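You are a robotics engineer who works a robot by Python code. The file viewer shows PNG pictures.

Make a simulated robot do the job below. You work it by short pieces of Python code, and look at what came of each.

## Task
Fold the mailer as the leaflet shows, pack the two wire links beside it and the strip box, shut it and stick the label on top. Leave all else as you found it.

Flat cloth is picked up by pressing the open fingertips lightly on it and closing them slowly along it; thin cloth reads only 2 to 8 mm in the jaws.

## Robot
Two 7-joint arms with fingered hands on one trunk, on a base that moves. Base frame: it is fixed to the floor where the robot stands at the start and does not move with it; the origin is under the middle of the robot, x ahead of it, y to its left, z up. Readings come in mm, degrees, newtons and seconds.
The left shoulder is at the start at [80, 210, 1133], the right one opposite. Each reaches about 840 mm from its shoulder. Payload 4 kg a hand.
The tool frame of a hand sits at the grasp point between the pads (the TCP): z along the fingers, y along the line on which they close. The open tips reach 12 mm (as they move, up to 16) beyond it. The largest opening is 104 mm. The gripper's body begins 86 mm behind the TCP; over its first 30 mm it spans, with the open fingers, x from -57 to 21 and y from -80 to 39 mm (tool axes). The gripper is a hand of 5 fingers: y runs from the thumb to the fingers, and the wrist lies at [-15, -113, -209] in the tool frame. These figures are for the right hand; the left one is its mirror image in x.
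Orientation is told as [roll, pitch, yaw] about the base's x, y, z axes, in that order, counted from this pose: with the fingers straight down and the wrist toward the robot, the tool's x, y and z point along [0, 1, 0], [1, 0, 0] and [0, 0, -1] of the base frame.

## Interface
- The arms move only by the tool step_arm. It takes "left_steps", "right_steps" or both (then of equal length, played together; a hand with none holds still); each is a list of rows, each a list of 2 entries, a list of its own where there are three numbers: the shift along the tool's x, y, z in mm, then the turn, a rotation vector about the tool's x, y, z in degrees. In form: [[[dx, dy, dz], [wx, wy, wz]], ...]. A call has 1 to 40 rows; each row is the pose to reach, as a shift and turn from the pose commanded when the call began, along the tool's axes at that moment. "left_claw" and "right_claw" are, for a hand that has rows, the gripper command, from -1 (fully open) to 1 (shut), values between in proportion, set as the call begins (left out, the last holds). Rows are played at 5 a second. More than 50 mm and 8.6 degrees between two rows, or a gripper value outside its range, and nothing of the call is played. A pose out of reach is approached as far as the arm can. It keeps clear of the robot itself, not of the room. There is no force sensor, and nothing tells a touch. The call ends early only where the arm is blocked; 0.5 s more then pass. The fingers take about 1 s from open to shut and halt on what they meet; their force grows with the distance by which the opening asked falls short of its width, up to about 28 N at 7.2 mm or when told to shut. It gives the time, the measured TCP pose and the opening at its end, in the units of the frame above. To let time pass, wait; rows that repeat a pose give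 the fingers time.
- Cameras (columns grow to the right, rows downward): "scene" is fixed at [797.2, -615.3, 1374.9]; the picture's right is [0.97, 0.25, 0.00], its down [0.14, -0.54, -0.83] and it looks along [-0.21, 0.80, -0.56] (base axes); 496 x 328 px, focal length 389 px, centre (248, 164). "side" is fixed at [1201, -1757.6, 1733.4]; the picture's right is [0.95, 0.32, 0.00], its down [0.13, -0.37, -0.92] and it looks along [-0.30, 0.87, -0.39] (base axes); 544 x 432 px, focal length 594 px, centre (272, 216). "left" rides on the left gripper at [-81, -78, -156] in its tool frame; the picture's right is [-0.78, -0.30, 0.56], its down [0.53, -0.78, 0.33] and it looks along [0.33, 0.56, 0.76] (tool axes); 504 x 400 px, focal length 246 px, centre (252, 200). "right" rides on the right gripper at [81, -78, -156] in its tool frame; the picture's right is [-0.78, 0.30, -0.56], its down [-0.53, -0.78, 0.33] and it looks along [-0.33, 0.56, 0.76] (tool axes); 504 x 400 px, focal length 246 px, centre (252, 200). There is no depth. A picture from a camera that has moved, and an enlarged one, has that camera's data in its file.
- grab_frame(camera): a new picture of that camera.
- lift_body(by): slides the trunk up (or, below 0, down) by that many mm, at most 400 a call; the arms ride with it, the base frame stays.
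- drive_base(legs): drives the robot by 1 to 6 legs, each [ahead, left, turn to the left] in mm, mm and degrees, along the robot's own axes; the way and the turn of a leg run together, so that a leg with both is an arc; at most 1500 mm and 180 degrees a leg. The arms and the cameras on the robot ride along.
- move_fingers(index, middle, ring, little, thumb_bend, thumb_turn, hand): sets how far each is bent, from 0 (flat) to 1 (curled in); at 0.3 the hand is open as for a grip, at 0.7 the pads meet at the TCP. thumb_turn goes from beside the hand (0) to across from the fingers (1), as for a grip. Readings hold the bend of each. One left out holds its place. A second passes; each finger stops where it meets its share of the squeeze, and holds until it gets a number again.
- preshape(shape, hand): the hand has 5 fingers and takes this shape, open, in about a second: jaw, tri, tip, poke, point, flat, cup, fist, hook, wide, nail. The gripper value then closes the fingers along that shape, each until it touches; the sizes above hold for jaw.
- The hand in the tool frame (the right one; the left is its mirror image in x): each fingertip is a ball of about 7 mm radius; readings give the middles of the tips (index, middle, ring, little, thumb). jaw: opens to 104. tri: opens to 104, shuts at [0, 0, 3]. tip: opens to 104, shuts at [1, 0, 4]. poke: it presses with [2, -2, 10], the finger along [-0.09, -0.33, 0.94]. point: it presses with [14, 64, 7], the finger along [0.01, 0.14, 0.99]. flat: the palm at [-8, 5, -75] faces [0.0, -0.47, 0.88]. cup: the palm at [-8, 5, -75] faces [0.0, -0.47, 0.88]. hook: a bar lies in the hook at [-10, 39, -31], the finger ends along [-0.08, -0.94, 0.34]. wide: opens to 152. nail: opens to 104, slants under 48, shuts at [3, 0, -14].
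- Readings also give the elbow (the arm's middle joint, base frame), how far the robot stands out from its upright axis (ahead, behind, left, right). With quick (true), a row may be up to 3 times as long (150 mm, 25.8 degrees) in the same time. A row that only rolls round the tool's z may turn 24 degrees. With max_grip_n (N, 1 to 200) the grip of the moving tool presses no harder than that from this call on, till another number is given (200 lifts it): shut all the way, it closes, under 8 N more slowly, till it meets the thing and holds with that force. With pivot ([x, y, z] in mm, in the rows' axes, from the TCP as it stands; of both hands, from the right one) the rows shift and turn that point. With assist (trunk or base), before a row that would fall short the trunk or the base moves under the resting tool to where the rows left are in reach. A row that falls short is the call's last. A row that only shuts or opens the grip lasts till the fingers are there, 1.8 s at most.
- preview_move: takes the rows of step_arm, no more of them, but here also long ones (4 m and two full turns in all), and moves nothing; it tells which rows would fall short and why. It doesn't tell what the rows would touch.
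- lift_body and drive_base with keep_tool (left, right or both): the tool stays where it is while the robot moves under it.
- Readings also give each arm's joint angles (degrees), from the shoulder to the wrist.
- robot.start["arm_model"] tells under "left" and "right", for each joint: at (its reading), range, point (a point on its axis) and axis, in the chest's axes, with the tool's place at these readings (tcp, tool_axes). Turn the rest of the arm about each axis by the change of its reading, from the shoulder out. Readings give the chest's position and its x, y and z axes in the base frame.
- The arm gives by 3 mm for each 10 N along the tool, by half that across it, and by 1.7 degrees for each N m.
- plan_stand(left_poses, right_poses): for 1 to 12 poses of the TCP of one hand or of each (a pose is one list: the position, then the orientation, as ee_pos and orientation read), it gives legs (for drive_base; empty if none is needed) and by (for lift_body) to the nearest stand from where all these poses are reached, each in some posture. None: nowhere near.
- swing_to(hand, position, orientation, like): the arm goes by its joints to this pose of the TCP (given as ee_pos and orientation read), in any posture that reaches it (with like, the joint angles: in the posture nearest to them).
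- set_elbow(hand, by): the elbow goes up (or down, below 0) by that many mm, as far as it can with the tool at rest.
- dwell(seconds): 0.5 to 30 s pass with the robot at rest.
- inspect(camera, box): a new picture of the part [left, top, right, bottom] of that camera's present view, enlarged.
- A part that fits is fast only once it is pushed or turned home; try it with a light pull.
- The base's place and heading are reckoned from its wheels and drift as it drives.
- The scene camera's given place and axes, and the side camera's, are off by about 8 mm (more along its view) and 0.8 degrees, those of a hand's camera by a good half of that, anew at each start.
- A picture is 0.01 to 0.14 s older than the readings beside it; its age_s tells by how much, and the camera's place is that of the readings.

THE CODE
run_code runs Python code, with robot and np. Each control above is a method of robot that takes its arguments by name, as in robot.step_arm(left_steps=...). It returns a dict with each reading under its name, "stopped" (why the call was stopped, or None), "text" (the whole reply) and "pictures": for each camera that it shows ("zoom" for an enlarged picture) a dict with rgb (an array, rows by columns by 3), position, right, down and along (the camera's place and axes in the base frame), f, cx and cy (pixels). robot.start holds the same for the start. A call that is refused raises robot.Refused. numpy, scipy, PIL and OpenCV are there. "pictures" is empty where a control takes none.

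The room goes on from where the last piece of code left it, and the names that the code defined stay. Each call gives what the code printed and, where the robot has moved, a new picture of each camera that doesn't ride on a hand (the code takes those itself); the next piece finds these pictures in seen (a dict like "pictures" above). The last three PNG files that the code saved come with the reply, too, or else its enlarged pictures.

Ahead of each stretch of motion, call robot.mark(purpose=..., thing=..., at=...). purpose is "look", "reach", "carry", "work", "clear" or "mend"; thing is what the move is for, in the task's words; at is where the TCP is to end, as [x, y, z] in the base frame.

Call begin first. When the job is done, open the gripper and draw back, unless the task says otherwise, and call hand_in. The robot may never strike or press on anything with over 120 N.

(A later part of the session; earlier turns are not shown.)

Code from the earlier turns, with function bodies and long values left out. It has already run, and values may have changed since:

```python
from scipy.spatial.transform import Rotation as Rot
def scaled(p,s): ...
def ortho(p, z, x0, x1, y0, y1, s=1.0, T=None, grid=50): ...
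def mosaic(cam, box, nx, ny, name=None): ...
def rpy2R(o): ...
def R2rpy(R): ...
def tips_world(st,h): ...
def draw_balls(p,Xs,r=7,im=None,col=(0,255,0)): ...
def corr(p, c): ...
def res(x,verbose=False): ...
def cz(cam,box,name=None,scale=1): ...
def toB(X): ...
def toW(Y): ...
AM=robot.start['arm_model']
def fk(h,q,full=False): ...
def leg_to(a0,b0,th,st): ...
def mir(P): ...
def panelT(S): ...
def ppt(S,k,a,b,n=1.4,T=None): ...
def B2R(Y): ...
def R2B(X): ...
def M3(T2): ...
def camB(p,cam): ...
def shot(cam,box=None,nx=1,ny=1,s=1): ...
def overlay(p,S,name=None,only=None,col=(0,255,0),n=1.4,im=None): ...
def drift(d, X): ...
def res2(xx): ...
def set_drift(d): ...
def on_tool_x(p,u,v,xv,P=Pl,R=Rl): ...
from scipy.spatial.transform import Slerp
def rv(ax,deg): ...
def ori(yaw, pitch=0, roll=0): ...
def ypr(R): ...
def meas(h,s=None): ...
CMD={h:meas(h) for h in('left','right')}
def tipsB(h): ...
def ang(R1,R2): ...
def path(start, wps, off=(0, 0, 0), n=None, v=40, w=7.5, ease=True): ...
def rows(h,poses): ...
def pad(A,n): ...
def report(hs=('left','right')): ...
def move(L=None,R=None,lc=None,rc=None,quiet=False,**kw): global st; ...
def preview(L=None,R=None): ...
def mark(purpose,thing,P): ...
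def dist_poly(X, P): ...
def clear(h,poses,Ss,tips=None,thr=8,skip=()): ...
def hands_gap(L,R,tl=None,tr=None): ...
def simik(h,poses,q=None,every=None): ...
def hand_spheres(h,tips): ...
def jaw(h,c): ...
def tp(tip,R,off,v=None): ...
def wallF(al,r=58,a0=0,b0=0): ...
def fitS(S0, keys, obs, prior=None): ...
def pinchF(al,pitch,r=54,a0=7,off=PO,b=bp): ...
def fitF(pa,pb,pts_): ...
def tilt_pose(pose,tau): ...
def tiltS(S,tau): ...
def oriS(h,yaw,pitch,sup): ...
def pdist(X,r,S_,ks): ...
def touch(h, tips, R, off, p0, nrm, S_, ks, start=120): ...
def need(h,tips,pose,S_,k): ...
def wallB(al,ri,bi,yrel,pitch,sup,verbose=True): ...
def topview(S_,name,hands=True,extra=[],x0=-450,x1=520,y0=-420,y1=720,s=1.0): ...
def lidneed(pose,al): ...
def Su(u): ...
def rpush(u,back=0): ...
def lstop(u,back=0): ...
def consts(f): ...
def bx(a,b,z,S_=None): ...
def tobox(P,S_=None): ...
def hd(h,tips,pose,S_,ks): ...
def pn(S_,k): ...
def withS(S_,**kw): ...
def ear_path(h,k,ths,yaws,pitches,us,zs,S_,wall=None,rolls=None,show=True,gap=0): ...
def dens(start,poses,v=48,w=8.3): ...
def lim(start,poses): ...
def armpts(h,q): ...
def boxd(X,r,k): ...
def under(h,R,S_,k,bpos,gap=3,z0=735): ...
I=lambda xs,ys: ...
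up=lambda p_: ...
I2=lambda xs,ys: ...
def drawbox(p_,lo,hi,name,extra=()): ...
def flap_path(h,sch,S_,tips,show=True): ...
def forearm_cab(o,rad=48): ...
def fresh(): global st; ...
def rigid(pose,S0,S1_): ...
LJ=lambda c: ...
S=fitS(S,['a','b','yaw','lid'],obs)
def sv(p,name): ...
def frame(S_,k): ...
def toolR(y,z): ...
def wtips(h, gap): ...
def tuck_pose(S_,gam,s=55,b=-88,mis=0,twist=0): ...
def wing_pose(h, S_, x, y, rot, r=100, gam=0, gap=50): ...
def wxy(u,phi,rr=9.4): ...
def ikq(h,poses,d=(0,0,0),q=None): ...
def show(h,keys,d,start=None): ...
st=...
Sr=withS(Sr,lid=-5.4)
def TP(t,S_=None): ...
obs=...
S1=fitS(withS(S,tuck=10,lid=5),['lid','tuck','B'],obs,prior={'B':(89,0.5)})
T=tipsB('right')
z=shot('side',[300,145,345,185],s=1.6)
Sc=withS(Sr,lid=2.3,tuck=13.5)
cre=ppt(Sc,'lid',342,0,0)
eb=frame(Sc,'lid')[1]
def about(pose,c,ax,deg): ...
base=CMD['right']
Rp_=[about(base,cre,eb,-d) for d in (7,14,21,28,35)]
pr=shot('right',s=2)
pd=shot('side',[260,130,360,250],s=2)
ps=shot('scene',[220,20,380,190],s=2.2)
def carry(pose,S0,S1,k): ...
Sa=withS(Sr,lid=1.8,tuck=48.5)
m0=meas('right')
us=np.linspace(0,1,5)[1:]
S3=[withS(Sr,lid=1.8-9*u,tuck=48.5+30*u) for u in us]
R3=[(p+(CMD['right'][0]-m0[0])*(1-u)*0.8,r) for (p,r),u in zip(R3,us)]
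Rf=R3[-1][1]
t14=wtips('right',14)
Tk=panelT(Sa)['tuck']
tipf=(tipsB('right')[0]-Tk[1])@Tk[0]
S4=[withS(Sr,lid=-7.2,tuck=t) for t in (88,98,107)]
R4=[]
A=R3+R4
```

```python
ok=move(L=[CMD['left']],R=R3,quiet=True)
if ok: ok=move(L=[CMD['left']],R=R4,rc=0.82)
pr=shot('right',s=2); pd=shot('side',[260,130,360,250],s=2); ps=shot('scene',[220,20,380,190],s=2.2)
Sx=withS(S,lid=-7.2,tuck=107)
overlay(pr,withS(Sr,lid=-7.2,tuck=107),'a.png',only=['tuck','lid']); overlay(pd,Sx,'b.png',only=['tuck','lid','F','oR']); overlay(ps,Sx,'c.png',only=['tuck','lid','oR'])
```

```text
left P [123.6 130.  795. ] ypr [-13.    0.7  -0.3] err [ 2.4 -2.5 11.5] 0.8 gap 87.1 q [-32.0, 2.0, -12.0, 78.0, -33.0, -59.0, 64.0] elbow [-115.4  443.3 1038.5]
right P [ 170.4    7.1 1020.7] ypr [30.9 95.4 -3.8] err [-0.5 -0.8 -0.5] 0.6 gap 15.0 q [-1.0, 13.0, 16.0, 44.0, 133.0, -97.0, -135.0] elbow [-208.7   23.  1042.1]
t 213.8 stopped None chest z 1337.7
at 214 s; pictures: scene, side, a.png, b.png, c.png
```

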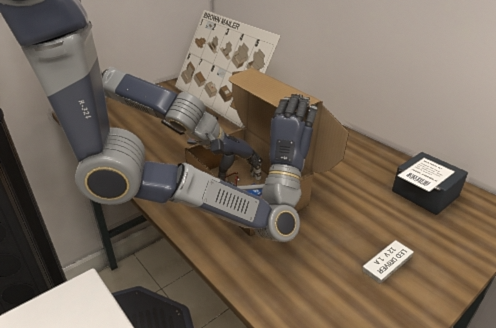

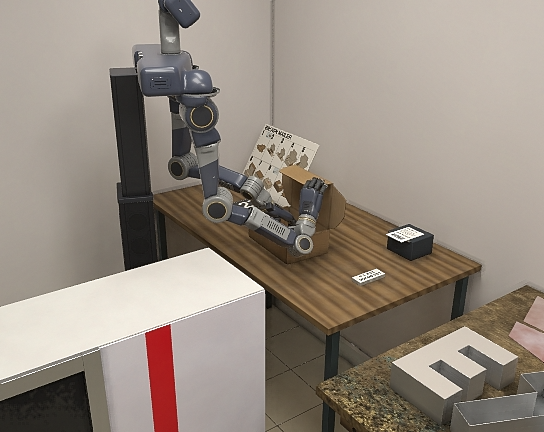

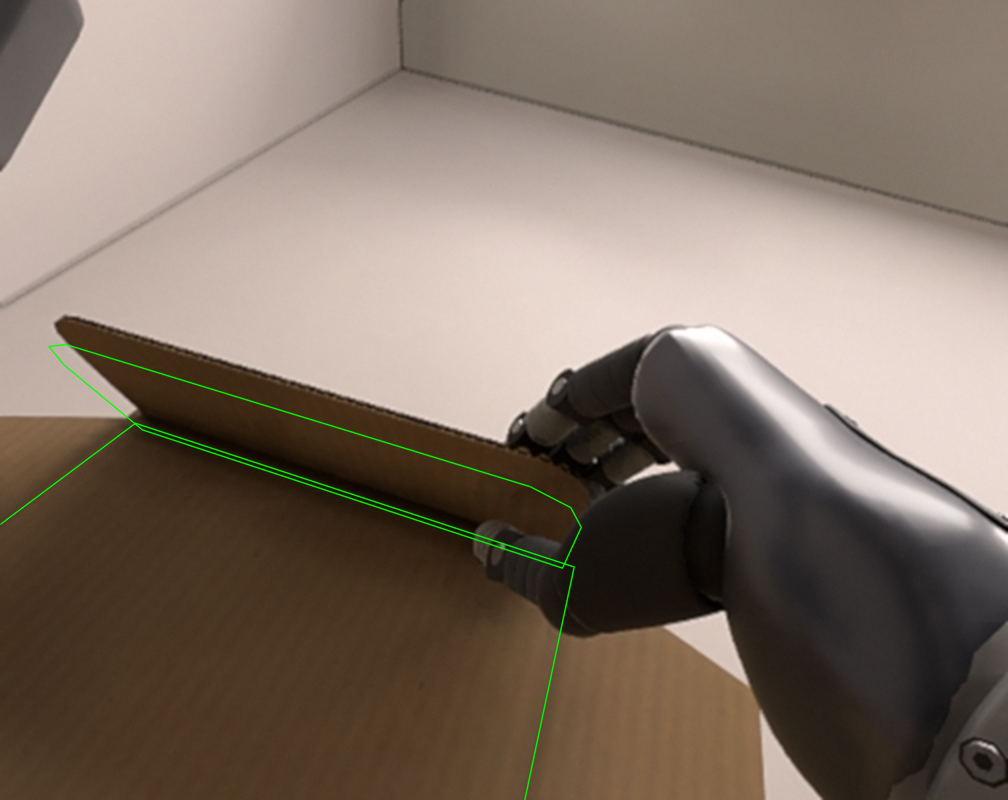

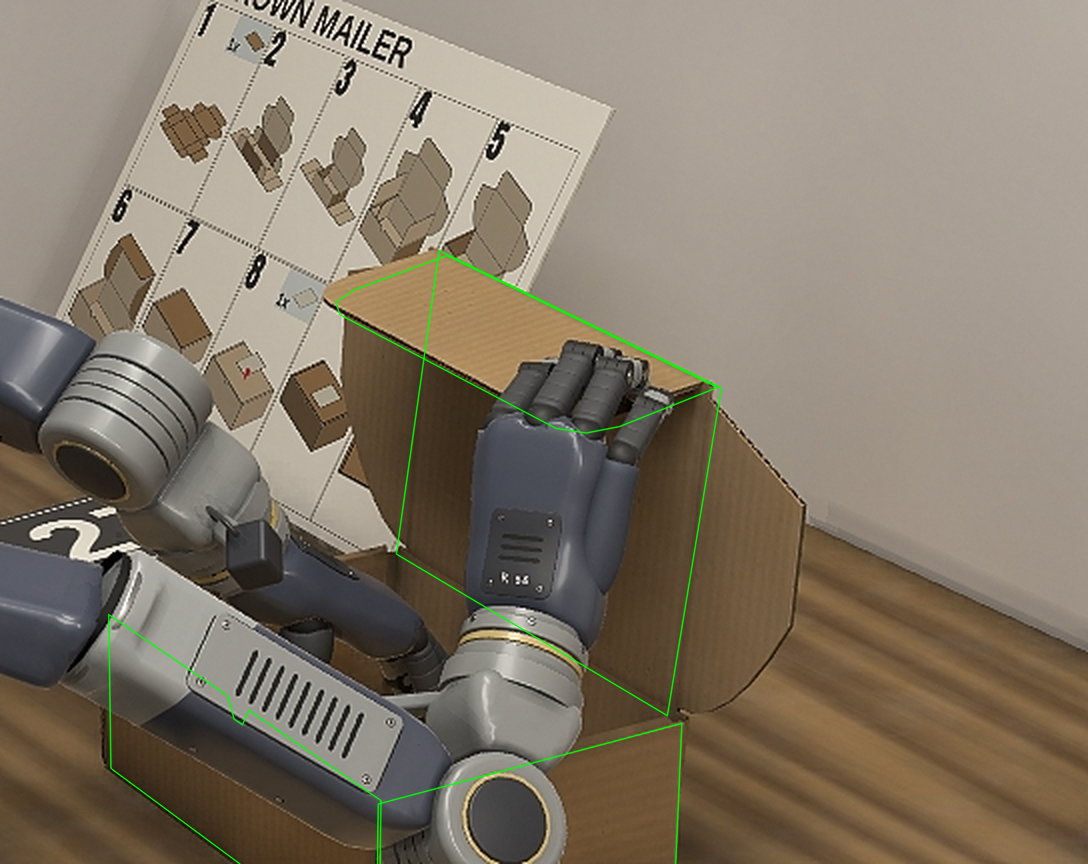

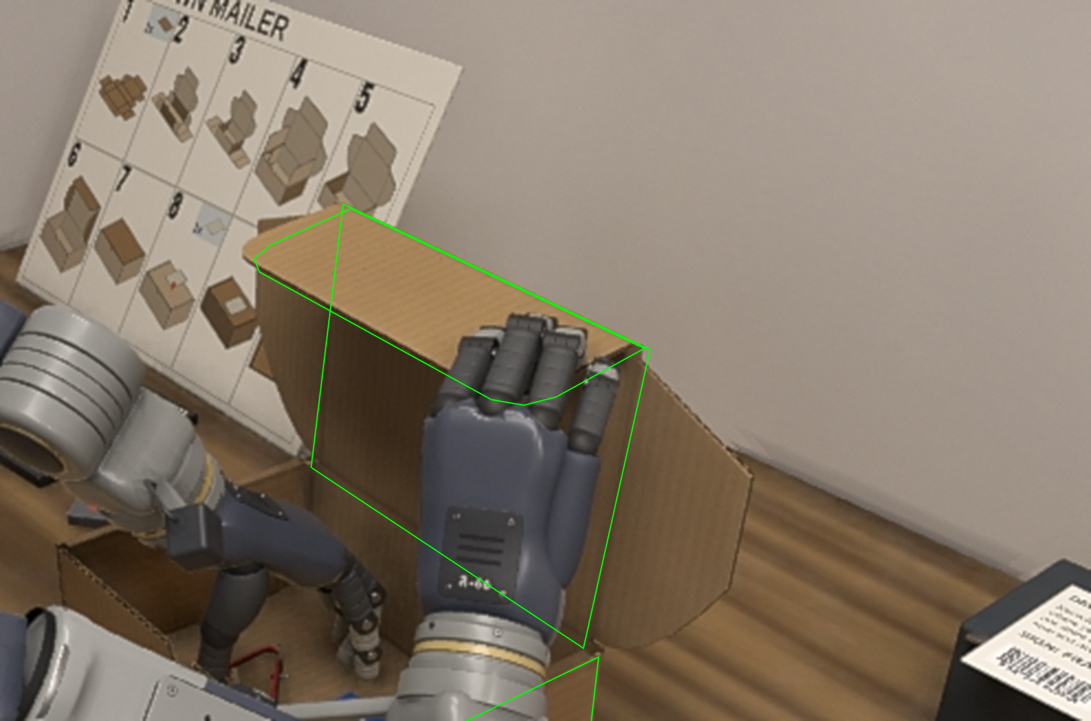

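```python
def wing_touch(h,S_,phi,u,rot,gam=22,r=100,gap=50):
    k='wR' if h=='right' else 'wL';Sx=withS(S_,**{k:phi});P,R=wing_pose(h,Sx,*wxy(u,phi,0),rot,r=r,gam=gam,gap=gap)
    nm,C,rr=hand_spheres(h,wtips(h,gap));sel=np.array([n.startswith('thumb') for n in nm]);rr=rr+0.5
    nr=-frame(Sx,k)[2];d=45
    for it in range(80):
        e=pdist(P+nr*d+C[sel]@R.T,rr[sel],Sx,[k])
        if e<0.05:break
        d-=e
    return (P+nr*d,R),Sx,d
Sw=withS(Sr,lid=-6.5,tuck=76)
prof=[(0,62,5),(15,62,5),(30,59,5),(45,57,5),(60,56,5),(75,56,5),(90,56,5),(104,56,7),(117,56,12),(129,56,19),(139,56,26),(146,56,31)]
WW=[wing_touch('right',Sw,*p) for p in prof]
t50=wtips('right',50);nm,C,rr=hand_spheres('right',t50);fs=np.array([not n.startswith('thumb') for n in nm])
for (pz_,Sx,d),p in zip(WW,prof):
    print(p,'d',round(d,1),np.round(tobox(pz_[0],Sr)).tolist(),'fingers clr lid/wing',round(pdist(pz_[0]+C[fs]@pz_[1].T,rr[fs],Sx,['lid']),1),round(pdist(pz_[0]+C[fs]@pz_[1].T,rr[fs],Sx,['wR']),1))
W0=WW[0][0]; er,eb,en=frame(Sw,'lid')
c0=CMD['right']; dn=frame(withS(Sr,lid=-7,tuck=104),'tuck')[2]
A1=[(c0[0]+dn*4.5,c0[1]),(c0[0]+dn*8,c0[1])]
sl=Slerp([0,1],Rot.from_matrix([c0[1],W0[1]]))
A2=path(A1[-1],[(c0[0]+[0,-2,20],sl(0.08).as_matrix(),14),(bx(40,-150,1050,Sr),sl(0.3).as_matrix(),32),(bx(85,-232,1005,Sr),sl(0.75).as_matrix(),35),(W0[0]-eb*42-en*6,W0[1],28),(W0[0]-en*5,W0[1],20)])
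print(len(A2)); o=simik('right',A1+A2+[w[0] for w in WW],every=4)
clear('right',A2[2:],Sw,tips=t50,thr=20); hands_gap([CMD['left']]*len(A2),A2,None,t50)
hands_gap([CMD['left']]*len(WW),[w[0] for w in WW],None,t50)
for p,r in A2: print(np.round(tobox(p,Sr)).tolist(),np.round(ypr(r)),round(pdist(p+C@r.T,rr,Sw,['tuck']),1),round(pdist(p+C@r.T,rr,Sw,['wR']),1))
```

```text
(0, 62, 5) d 19.4 [153.0, -190.0, 963.0] fingers clr lid/wing 98.8 73.9
(15, 62, 5) d 13.6 [131.0, -191.0, 966.0] fingers clr lid/wing 83.2 69.1
(30, 59, 5) d 9.5 [113.0, -184.0, 968.0] fingers clr lid/wing 65.8 59.3
(45, 57, 5) d 9.5 [100.0, -175.0, 970.0] fingers clr lid/wing 51.5 49.4
(60, 56, 5) d 9.5 [90.0, -164.0, 971.0] fingers clr lid/wing 37.1 36.3
(75, 56, 5) d 9.5 [82.0, -151.0, 972.0] fingers clr lid/wing 22.4 21.6
(90, 56, 5) d 9.5 [78.0, -137.0, 973.0] fingers clr lid/wing 7.8 7.5
(104, 56, 7) d 9.5 [77.0, -124.0, 973.0] fingers clr lid/wing 0.3 1.7
(117, 56, 12) d 9.4 [79.0, -115.0, 972.0] fingers clr lid/wing 0.5 1.3
(129, 56, 19) d 9.4 [82.0, -107.0, 972.0] fingers clr lid/wing 2.5 3.5
(139, 56, 26) d 9.5 [86.0, -103.0, 972.0] fingers clr lid/wing 2.7 3.5
(146, 56, 31) d 9.4 [89.0, -100.0, 971.0] fingers clr lid/wing 3.3 3.9
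18
right 0 q [-1.0, 14.0, 16.0, 41.0, 132.0, -98.0, -135.0] elb [-202.6   22.3 1042.5] wr [  14.3 -115.1  886. ] e 0.0
right 4 q [-1.0, 5.0, 16.0, 63.0, 129.0, -82.0, -113.0] elb [-246.2   37.5 1037.5] wr [ -11.2 -124.5  943.2] e 0.0
right 8 q [11.0, 9.0, 21.0, 72.0, 103.0, -80.0, -70.0] elb [-228.6   27.4 1038.7] wr [ -42.8 -207.2 1009.2] e 0.0
right 12 q [20.0, 25.0, 19.0, 59.0, 78.0, -86.0, -43.0] elb [-168.3  -29.6 1057.9] wr [  -3.2 -280.4 1041.9] e 0.0
right 16 q [22.0, 53.0, 12.0, 14.0, 63.0, -79.0, -34.0] elb [ -84.5 -113.3 1140.9] wr [ 113.6 -315.9 1040.5] e 0.0
right 20 q [17.0, 47.0, 11.0, 24.0, 61.0, -79.0, -24.0] elb [ -87.8  -85.5 1120.2] wr [ 128.9 -279.3 1043.7] e 0.0
right 24 q [15.0, 30.0, 11.0, 53.0, 62.0, -86.0, -14.0] elb [-145.6  -38.8 1068.4] wr [  68.  -249.7 1051.9] e 0.0
right 28 q [8.0, 17.0, 11.0, 72.0, 63.0, -76.0, -4.0] elb [-195.2    6.9 1045. ] wr [  39.  -181.3 1056.3] e 0.0
right 31 q [-0.0, 3.0, 9.0, 87.0, 57.0, -51.0, 12.0] elb [-256.3   38.4 1037.3] wr [   6.5 -105.8 1061.2] e 0.0
right near: {'tuck': (11.3, 'index_tip', 0), 'wR': (5.4, 'thumb', 15)}
hands (39.9, 'cam', 'cam', 0)
hands (125.4, 'cam', 'thumb', 11)
[57.0, -90.0, 1030.0] [32. 93. -0.] -4.7 42.7
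[56.0, -91.0, 1041.0] [33. 90.  3.] 7.2 47.8
[53.0, -100.0, 1045.0] [34. 87.  8.] 11.3 48.2
[46.0, -121.0, 1048.0] [35. 83. 14.] 13.1 54.1
[40.0, -143.0, 1050.0] [35. 78. 20.] 26.5 58.9
[41.0, -160.0, 1049.0] [35. 74. 25.] 39.1 57.2
[45.0, -176.0, 1046.0] [35. 70. 31.] 53.0 52.0
[50.0, -192.0, 1040.0] [33. 65. 37.] 68.1 44.2
[57.0, -206.0, 1033.0] [31. 59. 42.] 82.2 38.0
[65.0, -219.0, 1024.0] [28. 53. 48.] 94.5 33.9
[75.0, -228.0, 1015.0] [24. 46. 53.] 103.4 32.5
[84.0, -232.0, 1006.0] [18. 37. 58.] 108.5 30.0
[101.0, -233.0, 994.0] [10. 25. 62.] 114.0 32.6
[128.0, -232.0, 978.0] [-1. 11. 65.] 117.0 18.2
[151.0, -232.0, 966.0] [-15.  -5.  66.] 121.1 22.6
[159.0, -231.0, 962.0] [-26. -19.  66.] 122.2 27.6
[159.0, -216.0, 962.0] [-26. -19.  66.] 109.5 18.6
[158.0, -190.0, 962.0] [-26. -19.  66.] 90.0 5.4
at 214 s; pictures: none, as the robot has not moved
```

```python
A2=path(A1[-1],[(c0[0]+[0,-2,20],sl(0.08).as_matrix(),14),(bx(40,-150,1048,Sr),sl(0.3).as_matrix(),32),(bx(85,-226,1003,Sr),sl(0.72).as_matrix(),35),(W0[0]-eb*34-en*0,W0[1],30),(W0[0]-en*4,W0[1],20)])
clear('right',A2[2:],Sw,tips=t50,thr=20); o=simik('right',A1+A2,every=30); print(min(x[0][3] for x in o),len(A2))
ok=move(L=[CMD['left']],R=A1+A1[-1:],quiet=True)
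pd0=shot('side',[260,130,360,250],s=2); overlay(pd0,withS(S,lid=-6.5,tuck=107),'c.png',only=['tuck','lid'])
mark('reach','right wing of the mailer lid',W0[0])
ok=ok and move(L=[CMD['left']],R=A2,rc=0.345)
pr=shot('right',s=2); pd=shot('side',[260,130,390,270],s=2)
overlay(pr,Sw,'a.png',only=['tuck','lid','wR']); overlay(pd,withS(S,lid=-6.5,tuck=76),'b.png',only=['tuck','lid','wR']); print(st['right_fingertips'])
```

```text
right near: {'tuck': (10.7, 'index_tip', 0), 'wR': (4.4, 'thumb', 14)}
right 0 q [-1.0, 14.0, 16.0, 41.0, 132.0, -98.0, -135.0] elb [-202.6   22.3 1042.5] wr [  14.3 -115.1  886. ] e 0.0
right 18 q [17.0, 48.0, 10.0, 22.0, 62.0, -78.0, -24.0] elb [ -84.4  -88.4 1124.5] wr [ 132.9 -279.6 1043.2] e 0.0
11.355145800237269 17
left P [122.8 129.4 793.2] ypr [-13.    0.7  -0.3] err [ 1.6 -3.1  9.7] 0.8 gap 86.9 q [-32.0, 1.0, -12.0, 78.0, -34.0, -59.0, 64.0] elbow [-115.4  443.3 1038.5]
right P [264.3 -97.8 961.5] ypr [-25.2 -18.1  66.1] err [-0.8  0.5 -0.7] 0.3 gap 50.1 q [16.0, 47.0, 11.0, 25.0, 62.0, -79.0, -23.0] elbow [ -85.6  -85.9 1118.6]
t 219.0 stopped None chest z 1335.8
[[5.5, 31.3, 4.5], [-11.1, 31.7, 3.8], [-26.5, 32.2, 0.0], [-43.6, 35.4, -13.7], [0.6, -33.0, 2.7]]
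at 219 s; pictures: scene, side, c.png, a.png, b.png
```

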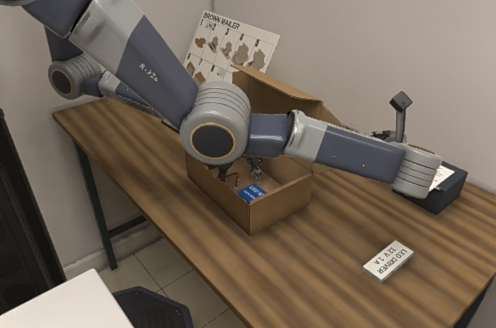

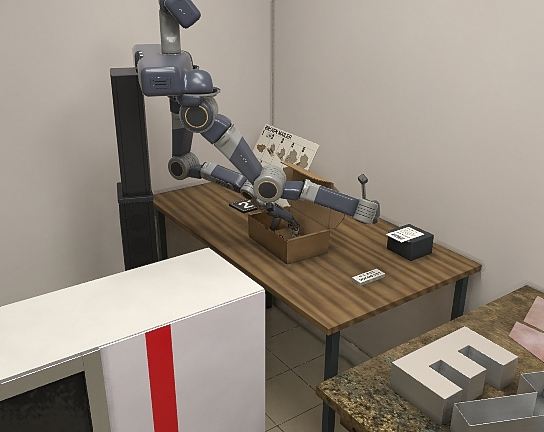

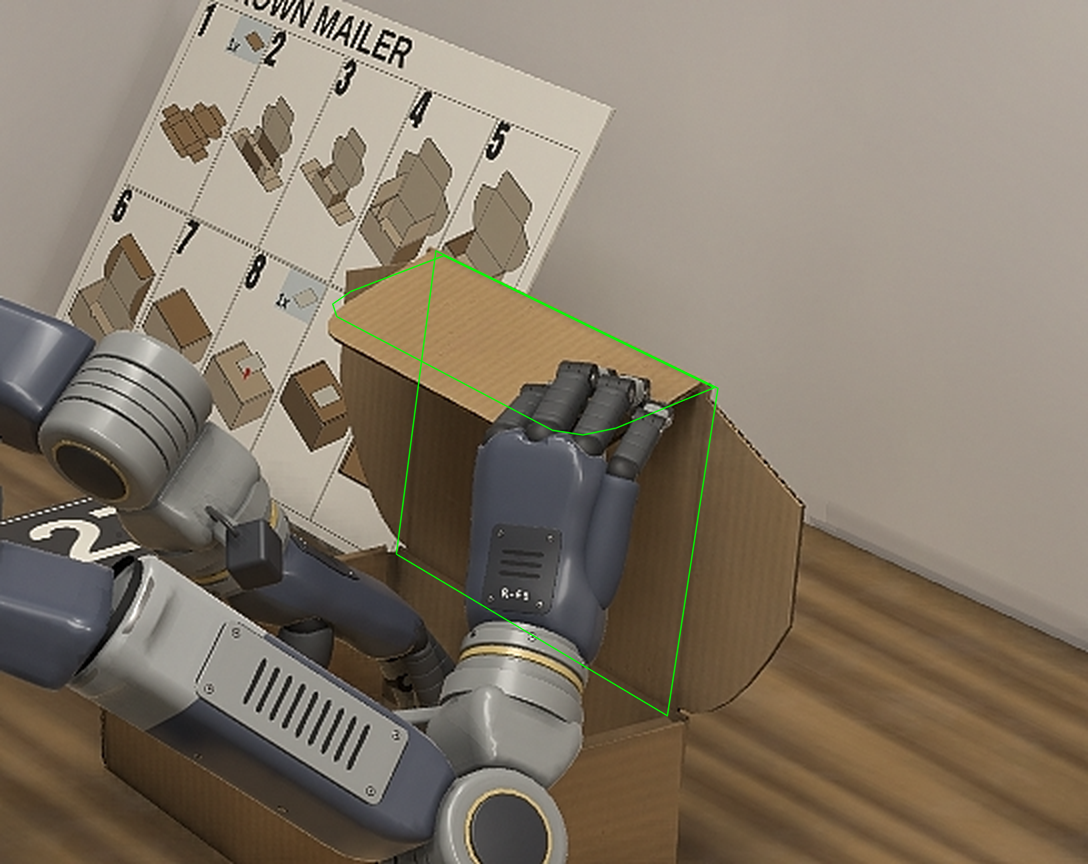

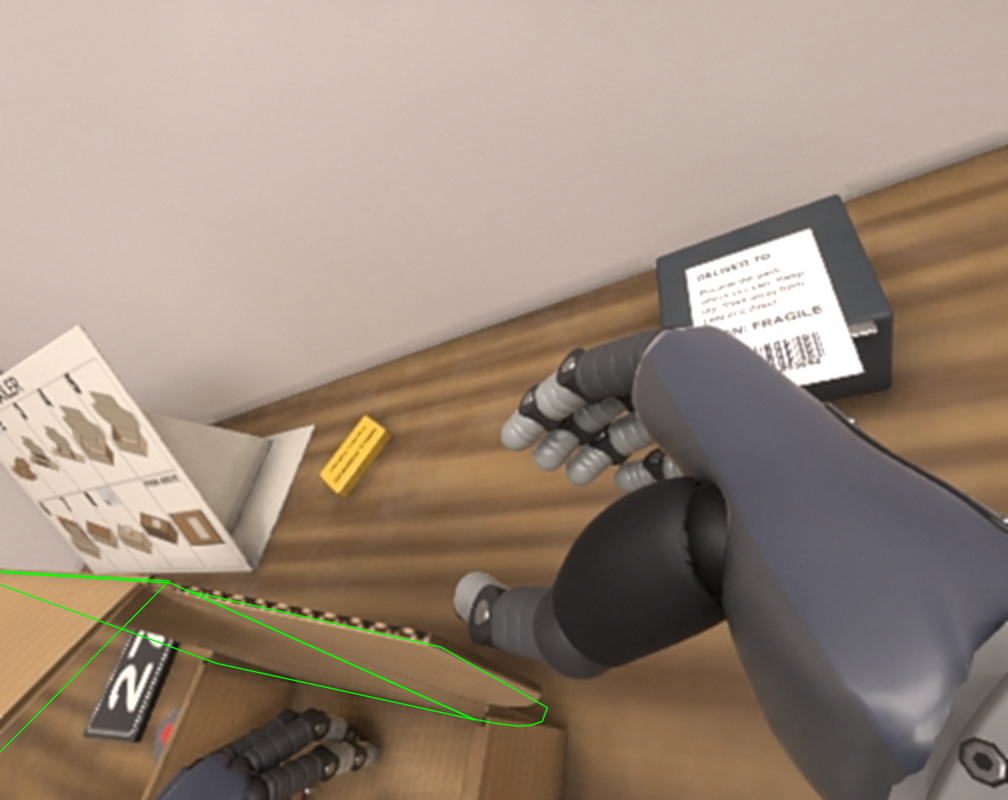

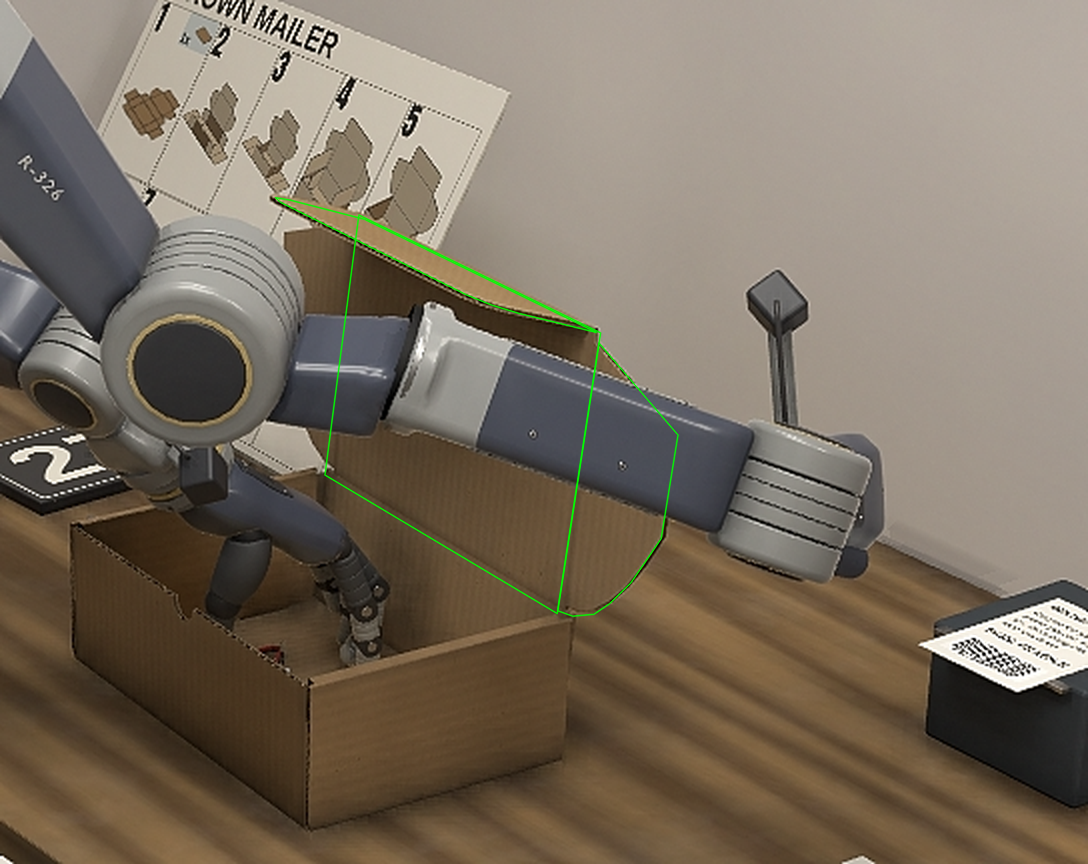

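```python
Sr=withS(Sr,b=102,lid=-6.3,tuck=76); Sw=withS(Sr)
WW=[wing_touch('right',Sw,*p) for p in prof]
mark('work','right wing of the mailer lid',WW[-1][0][0])
rows_=dens(CMD['right'],[w[0] for w in WW[:10]])
ok=move(L=[CMD['left']],R=rows_)
pr=shot('right',s=2); pl=shot('left',s=2); pd=shot('side',[260,130,390,270],s=2)
overlay(pr,WW[9][1],'a.png',only=['tuck','lid','wR']); overlay(pl,WW[9][1],'b.png',only=['tuck','lid','wR']); overlay(pd,withS(S,lid=-6.3,tuck=76,wR=129),'c.png',only=['tuck','lid','wR']); print(st['right_fingertips'])
```

```text
left P [122.3 129.3 793.2] ypr [-13.1   0.7  -0.2] err [ 1.2 -3.2  9.7] 0.7 gap 86.9 q [-32.0, 1.0, -12.0, 78.0, -33.0, -59.0, 64.0] elbow [-115.4  443.3 1038.5]
right P [195.  -13.8 972. ] ypr [-37.4 -16.9  64.4] err [-0.3 -3.5  0. ] 0.7 gap 50.6 q [5.0, 11.0, 11.0, 79.0, 62.0, -69.0, 1.0] elbow [-217.    22.  1035.5]
t 221.3 stopped None chest z 1335.6
[[5.5, 31.3, 4.5], [-11.1, 31.7, 3.8], [-26.5, 32.2, 0.0], [-43.6, 35.4, -13.7], [0.9, -34.5, 2.4]]
at 221 s; pictures: scene, side, a.png, b.png, c.png
```

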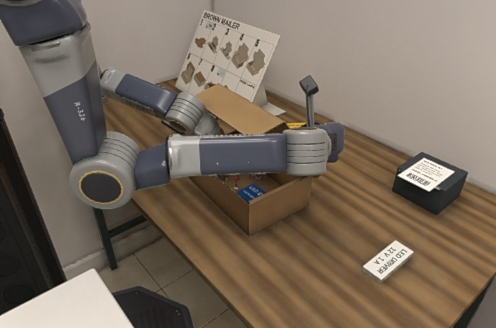

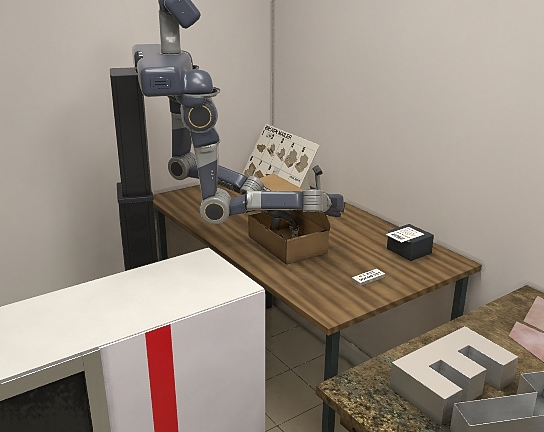

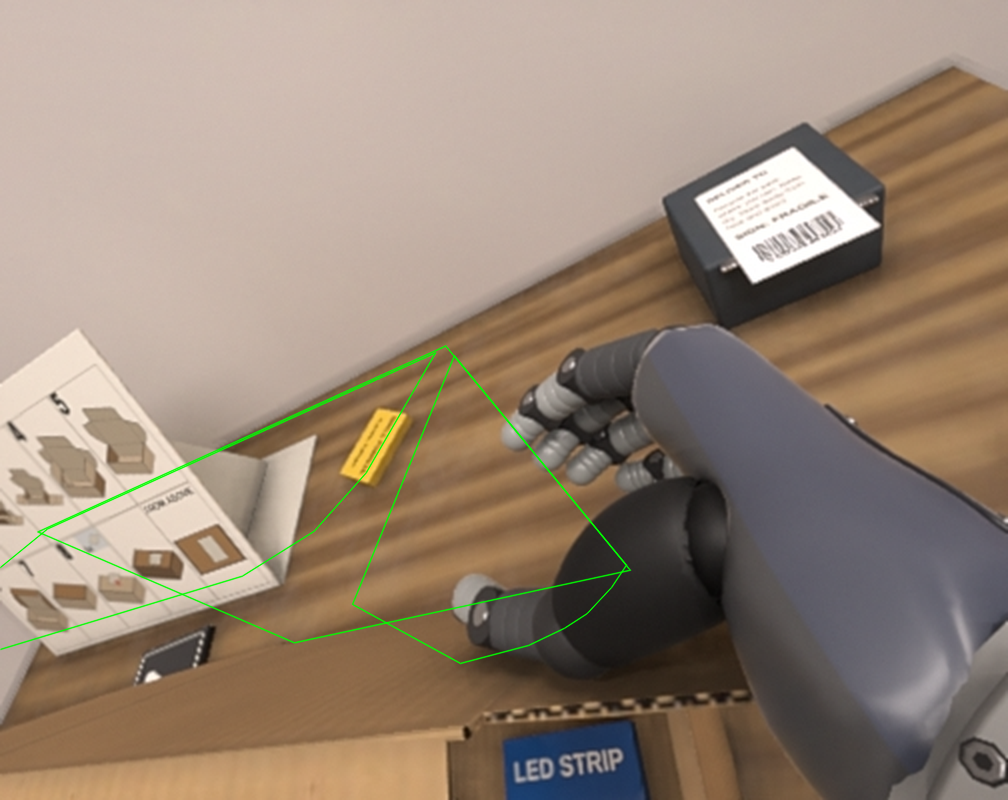

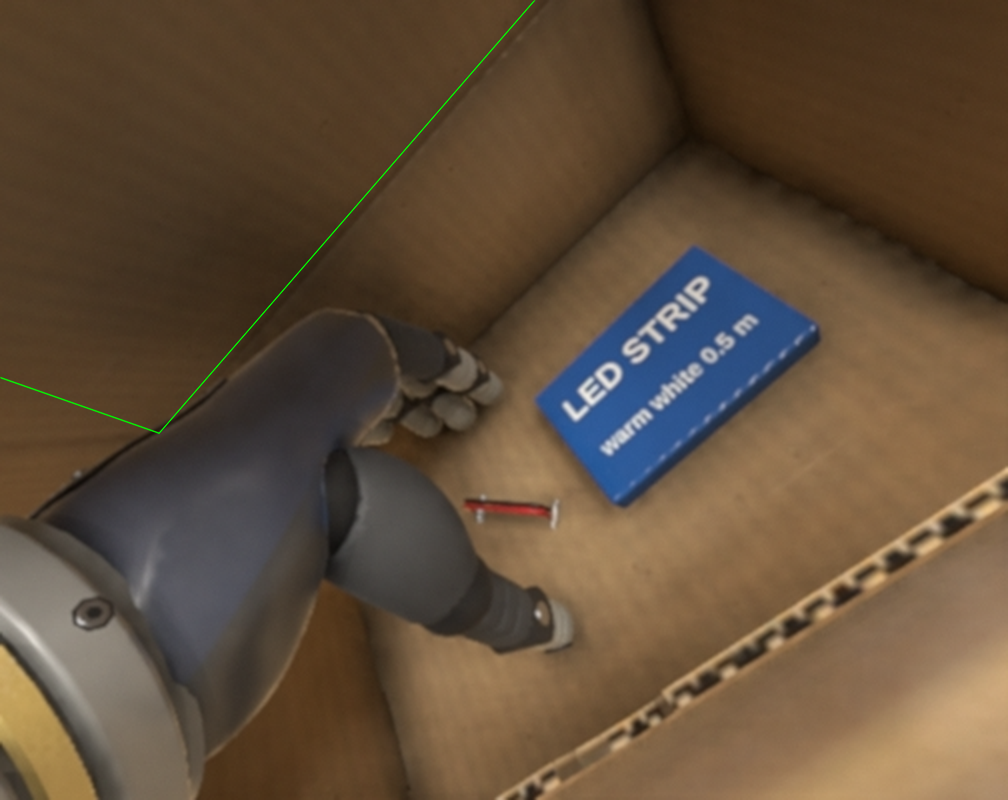

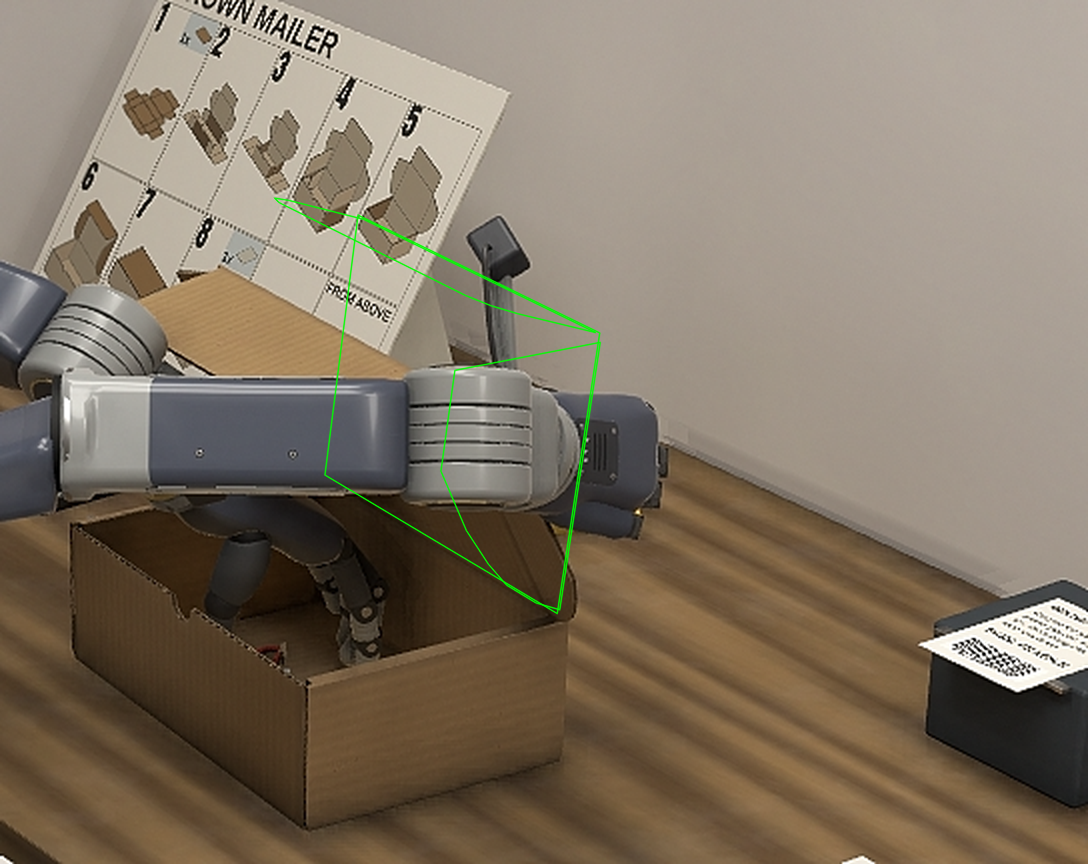

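```python
ps=shot('scene',[180,60,360,200],s=2.2)
obs=[(pd,'lid',342,122,222,268),(pr,'lid',342,-122,468,732),(pr,'wR',336,-124,487,717)]
S1=fitS(withS(Sr,lid=35,wR=0),['lid'],obs)
S1=fitS(S1,['wR'],[(pr,'wR',315,-181,740,695)])
overlay(ps,withS(S,lid=S1['lid'],tuck=76,wR=S1['wR']),'a.png',only=['tuck','lid','wR','wL'])
overlay(pr,S1,'b.png',only=['tuck','lid','wR','oR','sR'])
overlay(pd,withS(S,lid=S1['lid'],tuck=76,wR=S1['wR']),'c.png',only=['tuck','lid','wR','wL'])
clear('left',[meas('left')],S1,thr=20); clear('right',[meas('right')],S1,thr=20)
```

```text
{'a': 120.2, 'b': 102, 'yaw': -3.5, 'F': 90, 'B': 89, 'lid': 28.4, 'wL': 0, 'eBL': 89.6, 'eFL': 90.0, 'eBR': 90, 'eFR': 90, 'oR': 90, 'sR': 90, 'iR': 90, 'oL': 90, 'sL': 90, 'iL': 90, 'dz': 0, 'roll': 0, 'tuck': 76, 'wR': 0} res [5.9, 10.5, 11.9]
{'a': 120.2, 'b': 102, 'yaw': -3.5, 'F': 90, 'B': 89, 'lid': 28.4, 'wL': 0, 'eBL': 89.6, 'eFL': 90.0, 'eBR': 90, 'eFR': 90, 'oR': 90, 'sR': 90, 'iR': 90, 'oL': 90, 'sL': 90, 'iL': 90, 'dz': 0, 'roll': 0, 'tuck': 76, 'wR': 9.7} res [41.7]
left near: {'base': (-1.4, 'thumb_tip', 0), 'B': (17.8, 'middle', 0), 'tuck': (-1.5, 'wrist', 0), 'table': (1.5, 'thumb_tip', 0)}
right near: {'lid': (-3.8, 'thumb', 0), 'wR': (-5.4, 'thumb', 0)}
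at 221 s; pictures: a.png, b.png, c.png
```

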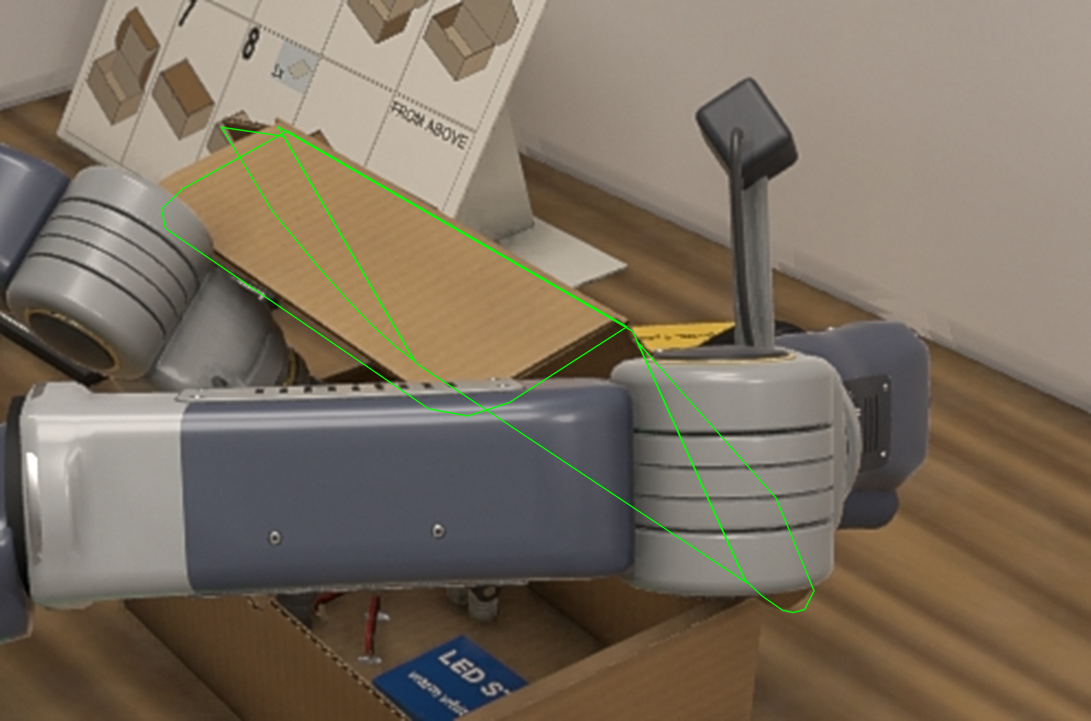

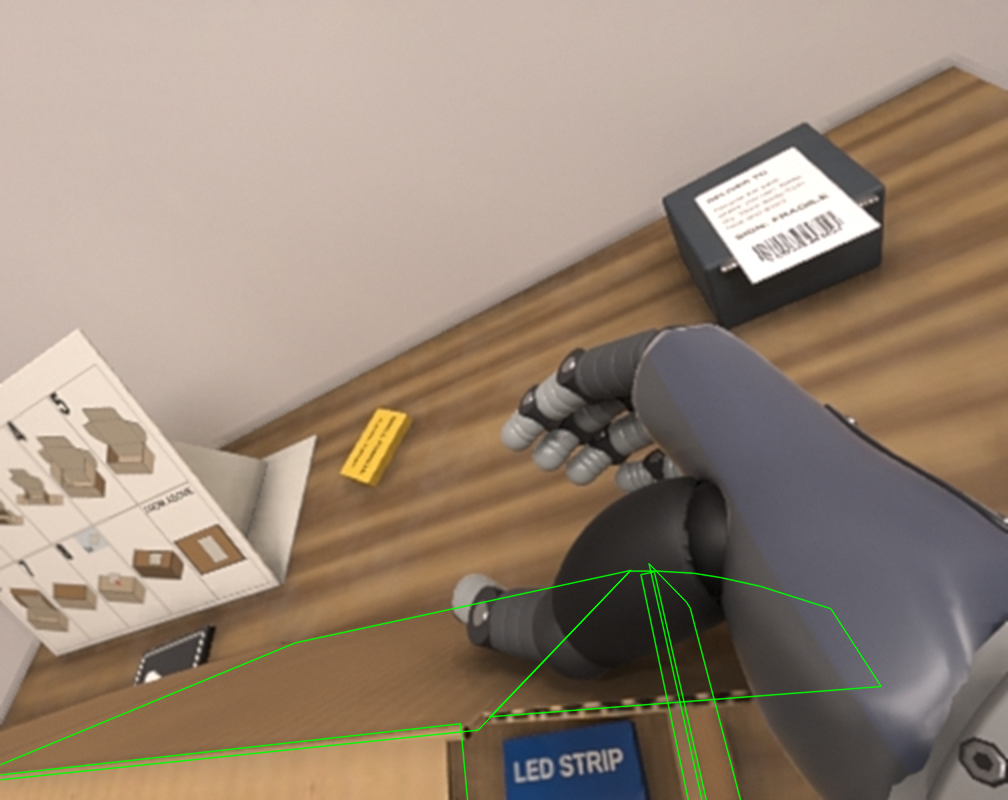

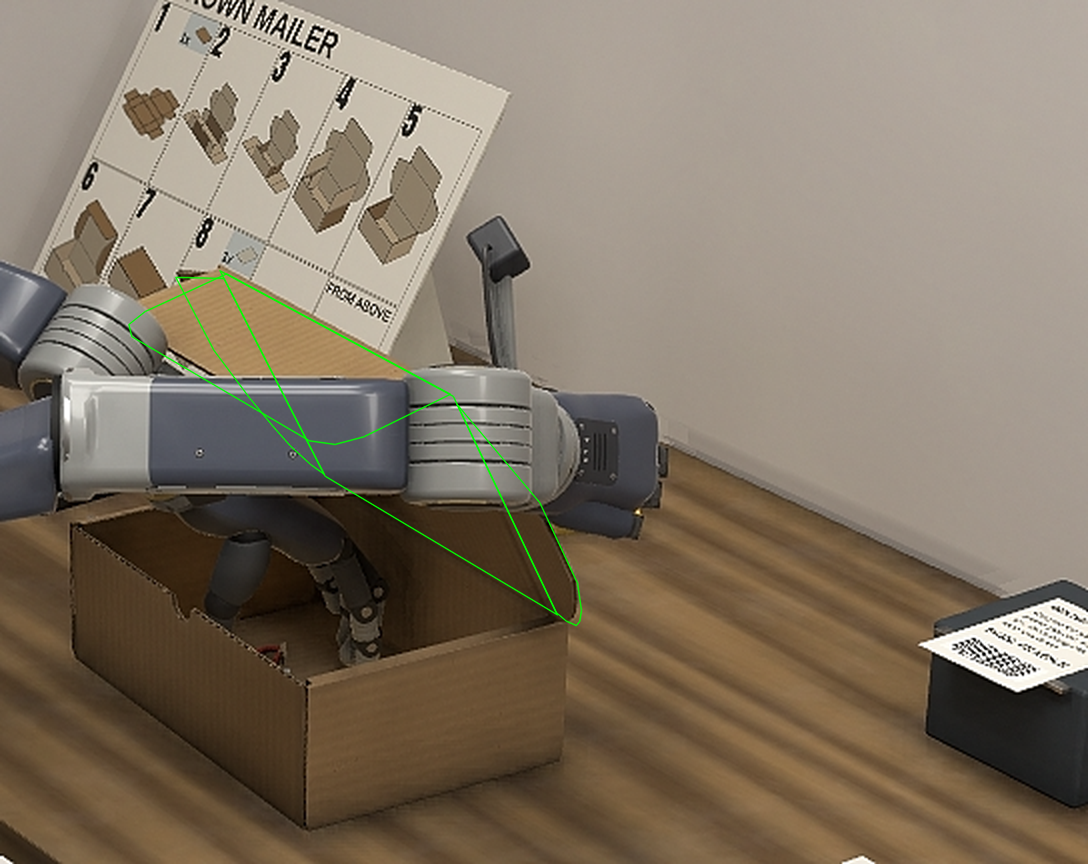

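```python
def wpinch(h,S_,u=52,r=106,gam=18,twist=30):
    # twist>0: the hand is turned ahead of the wing in the folding direction
    k='wR' if h=='right' else 'wL';er,eb,en=frame(S_,k);sg=-1 if h=='right' else 1;eu=sg*eb
    R=toolR(-en,-np.cos(np.radians(gam))*eu-np.sin(np.radians(gam))*er);R=rv(sg*er,twist)@R
    return ppt(S_,k,174.3+r,sg*(122+u),0)-R@np.array([0,0,3.]),R
Sm=withS(Sr,lid=14,wR=3)
Pp,Rpn=wpinch('right',Sm,twist=24)
print(np.round(tobox(Pp,Sr)),ypr(Rpn),ypr(CMD['right'][1]))
out=(Pp-Rpn[:,2]*15+np.array([6,-55,0]),Rpn)
A=path(CMD['right'],[(bx(108,-170,970,Sr),CMD['right'][1],30),(bx(104,-232,972,Sr),Slerp([0,1],Rot.from_matrix([CMD['right'][1],Rpn]))(0.6).as_matrix(),30),out])
t60=wtips('right',56);nm,C,rr=hand_spheres('right',t60)
for p,r in A: print(np.round(tobox(p,Sr)).tolist(),[round(pdist(p+C@r.T,rr,withS(Sm,lid=l),['wR','lid']),1) for l in (10,15,20)])
o=simik('right',A,every=3)
# the fold in the pinch
for gam in (10,18,26):
    prof2=[(14,3,24),(8,10,30),(2,20,30),(-3,30,30),(-7,40,30),(-9,52,22),(-9,65,10),(-9,78,-3),(-9,90,-15),(-9,102,-27)]
    SS=[withS(Sr,lid=l,wR=w) for l,w,t in prof2];B=[wpinch('right',s_,gam=gam,twist=p[2]) for s_,p in zip(SS,prof2)]
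    hands_gap([CMD['left']]*len(B),B,None,wtips('right',3)); clear('right',B,SS,tips=wtips('right',3),thr=20,skip=('wR',))
    o=simik('right',path(out,B),every=50); print(np.round(np.min([np.minimum(x[0]-np.array(AM['right']['range'])[:,0],np.array(AM['right']['range'])[:,1]-x[0]) for x in o],0)))
```

```text
[  60. -176.  973.] [12.2 44.5 73.4] [-37.5 -16.3  64.7]
[97.0, -133.0, 971.0] [np.float64(-1.7), np.float64(-7.7), np.float64(-15.0)]
[106.0, -159.0, 970.0] [np.float64(-7.5), np.float64(-13.5), np.float64(-5.5)]
[109.0, -188.0, 970.0] [np.float64(-8.0), np.float64(-7.7), np.float64(2.0)]
[107.0, -219.0, 971.0] [np.float64(-1.4), np.float64(5.4), np.float64(12.2)]
[99.0, -236.0, 973.0] [np.float64(10.9), np.float64(12.0), np.float64(16.4)]
[62.0, -244.0, 976.0] [np.float64(34.8), np.float64(27.7), np.float64(21.7)]
right 0 q [7.0, 16.0, 12.0, 73.0, 62.0, -70.0, -1.0] elb [-197.6    9.2 1042.3] wr [  37.4 -177.8 1056.5] e 0.0
right 3 q [16.0, 25.0, 18.0, 56.0, 70.0, -74.0, -19.0] elb [-165.7  -23.5 1055.5] wr [  22.6 -255.8 1024.6] e 0.0
right 5 q [19.0, 19.0, 24.0, 56.0, 83.0, -79.0, -33.0] elb [-189.3   -9.6 1046.4] wr [ -40.3 -262.5  981.2] e 0.0
hands (32.4, 'cam', 'cuff', 9)
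right near: {}
right 0 q [14.0, 13.0, 20.0, 60.0, 91.0, -75.0, -33.0] elb [-213.8   14.  1039. ] wr [ -37.4 -217.5  963.5] e 0.001
right 10 q [57.0, -33.0, -48.0, 100.0, -13.0, -5.0, 68.0] elb [-311.6  202.  1092. ] wr [ -53.    56.1 1044.9] e 0.0
[ 50.  33.  99.  47.  63.  40. 102.]
hands (48.7, 'cam', 'cuff', 9)
right near: {}
right 0 q [13.0, 11.0, 20.0, 64.0, 88.0, -72.0, -32.0] elb [-220.1   18.3 1037.9] wr [ -39.3 -214.5  978.9] e 0.0
right 10 q [38.0, -21.0, -46.0, 103.0, -48.0, -26.0, 110.0] elb [-334.2  130.8 1061.4] wr [ -43.    56.9 1072.8] e 0.0
[ 69.  45. 101.  44.  73.  43.  62.]
hands (64.4, 'cam', 'cuff', 9)
right near: {}
right 0 q [13.0, 10.0, 19.0, 68.0, 85.0, -71.0, -30.0] elb [-223.3   20.3 1037.4] wr [ -40.5 -214.3  993. ] e 0.0
right 11 q [6.0, -10.0, -27.0, 106.0, -43.0, -47.0, 113.0] elb [-324.7   57.3 1043.6] wr [ -29.2   58.4 1099.1] e 0.0
[ 94.  56. 120.  41.  79.  44.  59.]
at 221 s; pictures: none, as the robot has not moved
```

```python
GW=24
Pp,Rpn=wpinch('right',Sm,gam=GW,twist=24)
out=(Pp-Rpn[:,2]*12+np.array([6,-52,0]),Rpn)
A=path(CMD['right'],[(bx(114,-165,970,Sr),CMD['right'][1],30),(bx(106,-228,972,Sr),Slerp([0,1],Rot.from_matrix([CMD['right'][1],Rpn]))(0.6).as_matrix(),30),out],v=30)
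mark('mend','right wing of the mailer lid',out[0])
ok=move(L=[CMD['left']],R=A)
pr=shot('right',s=2); ps=shot('scene',[180,40,380,200],s=2.2); pd=shot('side',[260,130,390,270],s=2)
overlay(pr,Sm,'a.png',only=['tuck','lid','wR']); overlay(ps,withS(S,lid=14,tuck=76,wR=3),'b.png',only=['tuck','lid','wR']); overlay(pd,withS(S,lid=14,tuck=76,wR=3),'c.png',only=['tuck','lid','wR'])
```

```text
left P [122.7 129.4 793.1] ypr [-13.1   0.7  -0.3] err [ 1.5 -3.1  9.6] 0.8 gap 86.8 q [-32.0, 2.0, -12.0, 78.0, -34.0, -58.0, 64.0] elbow [-115.4  443.3 1038.5]
right P [ 169.3 -137.9  975.4] ypr [ 0.1 33.  68.9] err [ 0.5  1.2 -1.1] 0.3 gap 50.1 q [17.0, 16.0, 22.0, 64.0, 80.0, -75.0, -30.0] elbow [-200.     3.9 1040.4]
t 223.7 stopped None chest z 1335.6
at 224 s; pictures: scene, side, a.png, b.png, c.png
```

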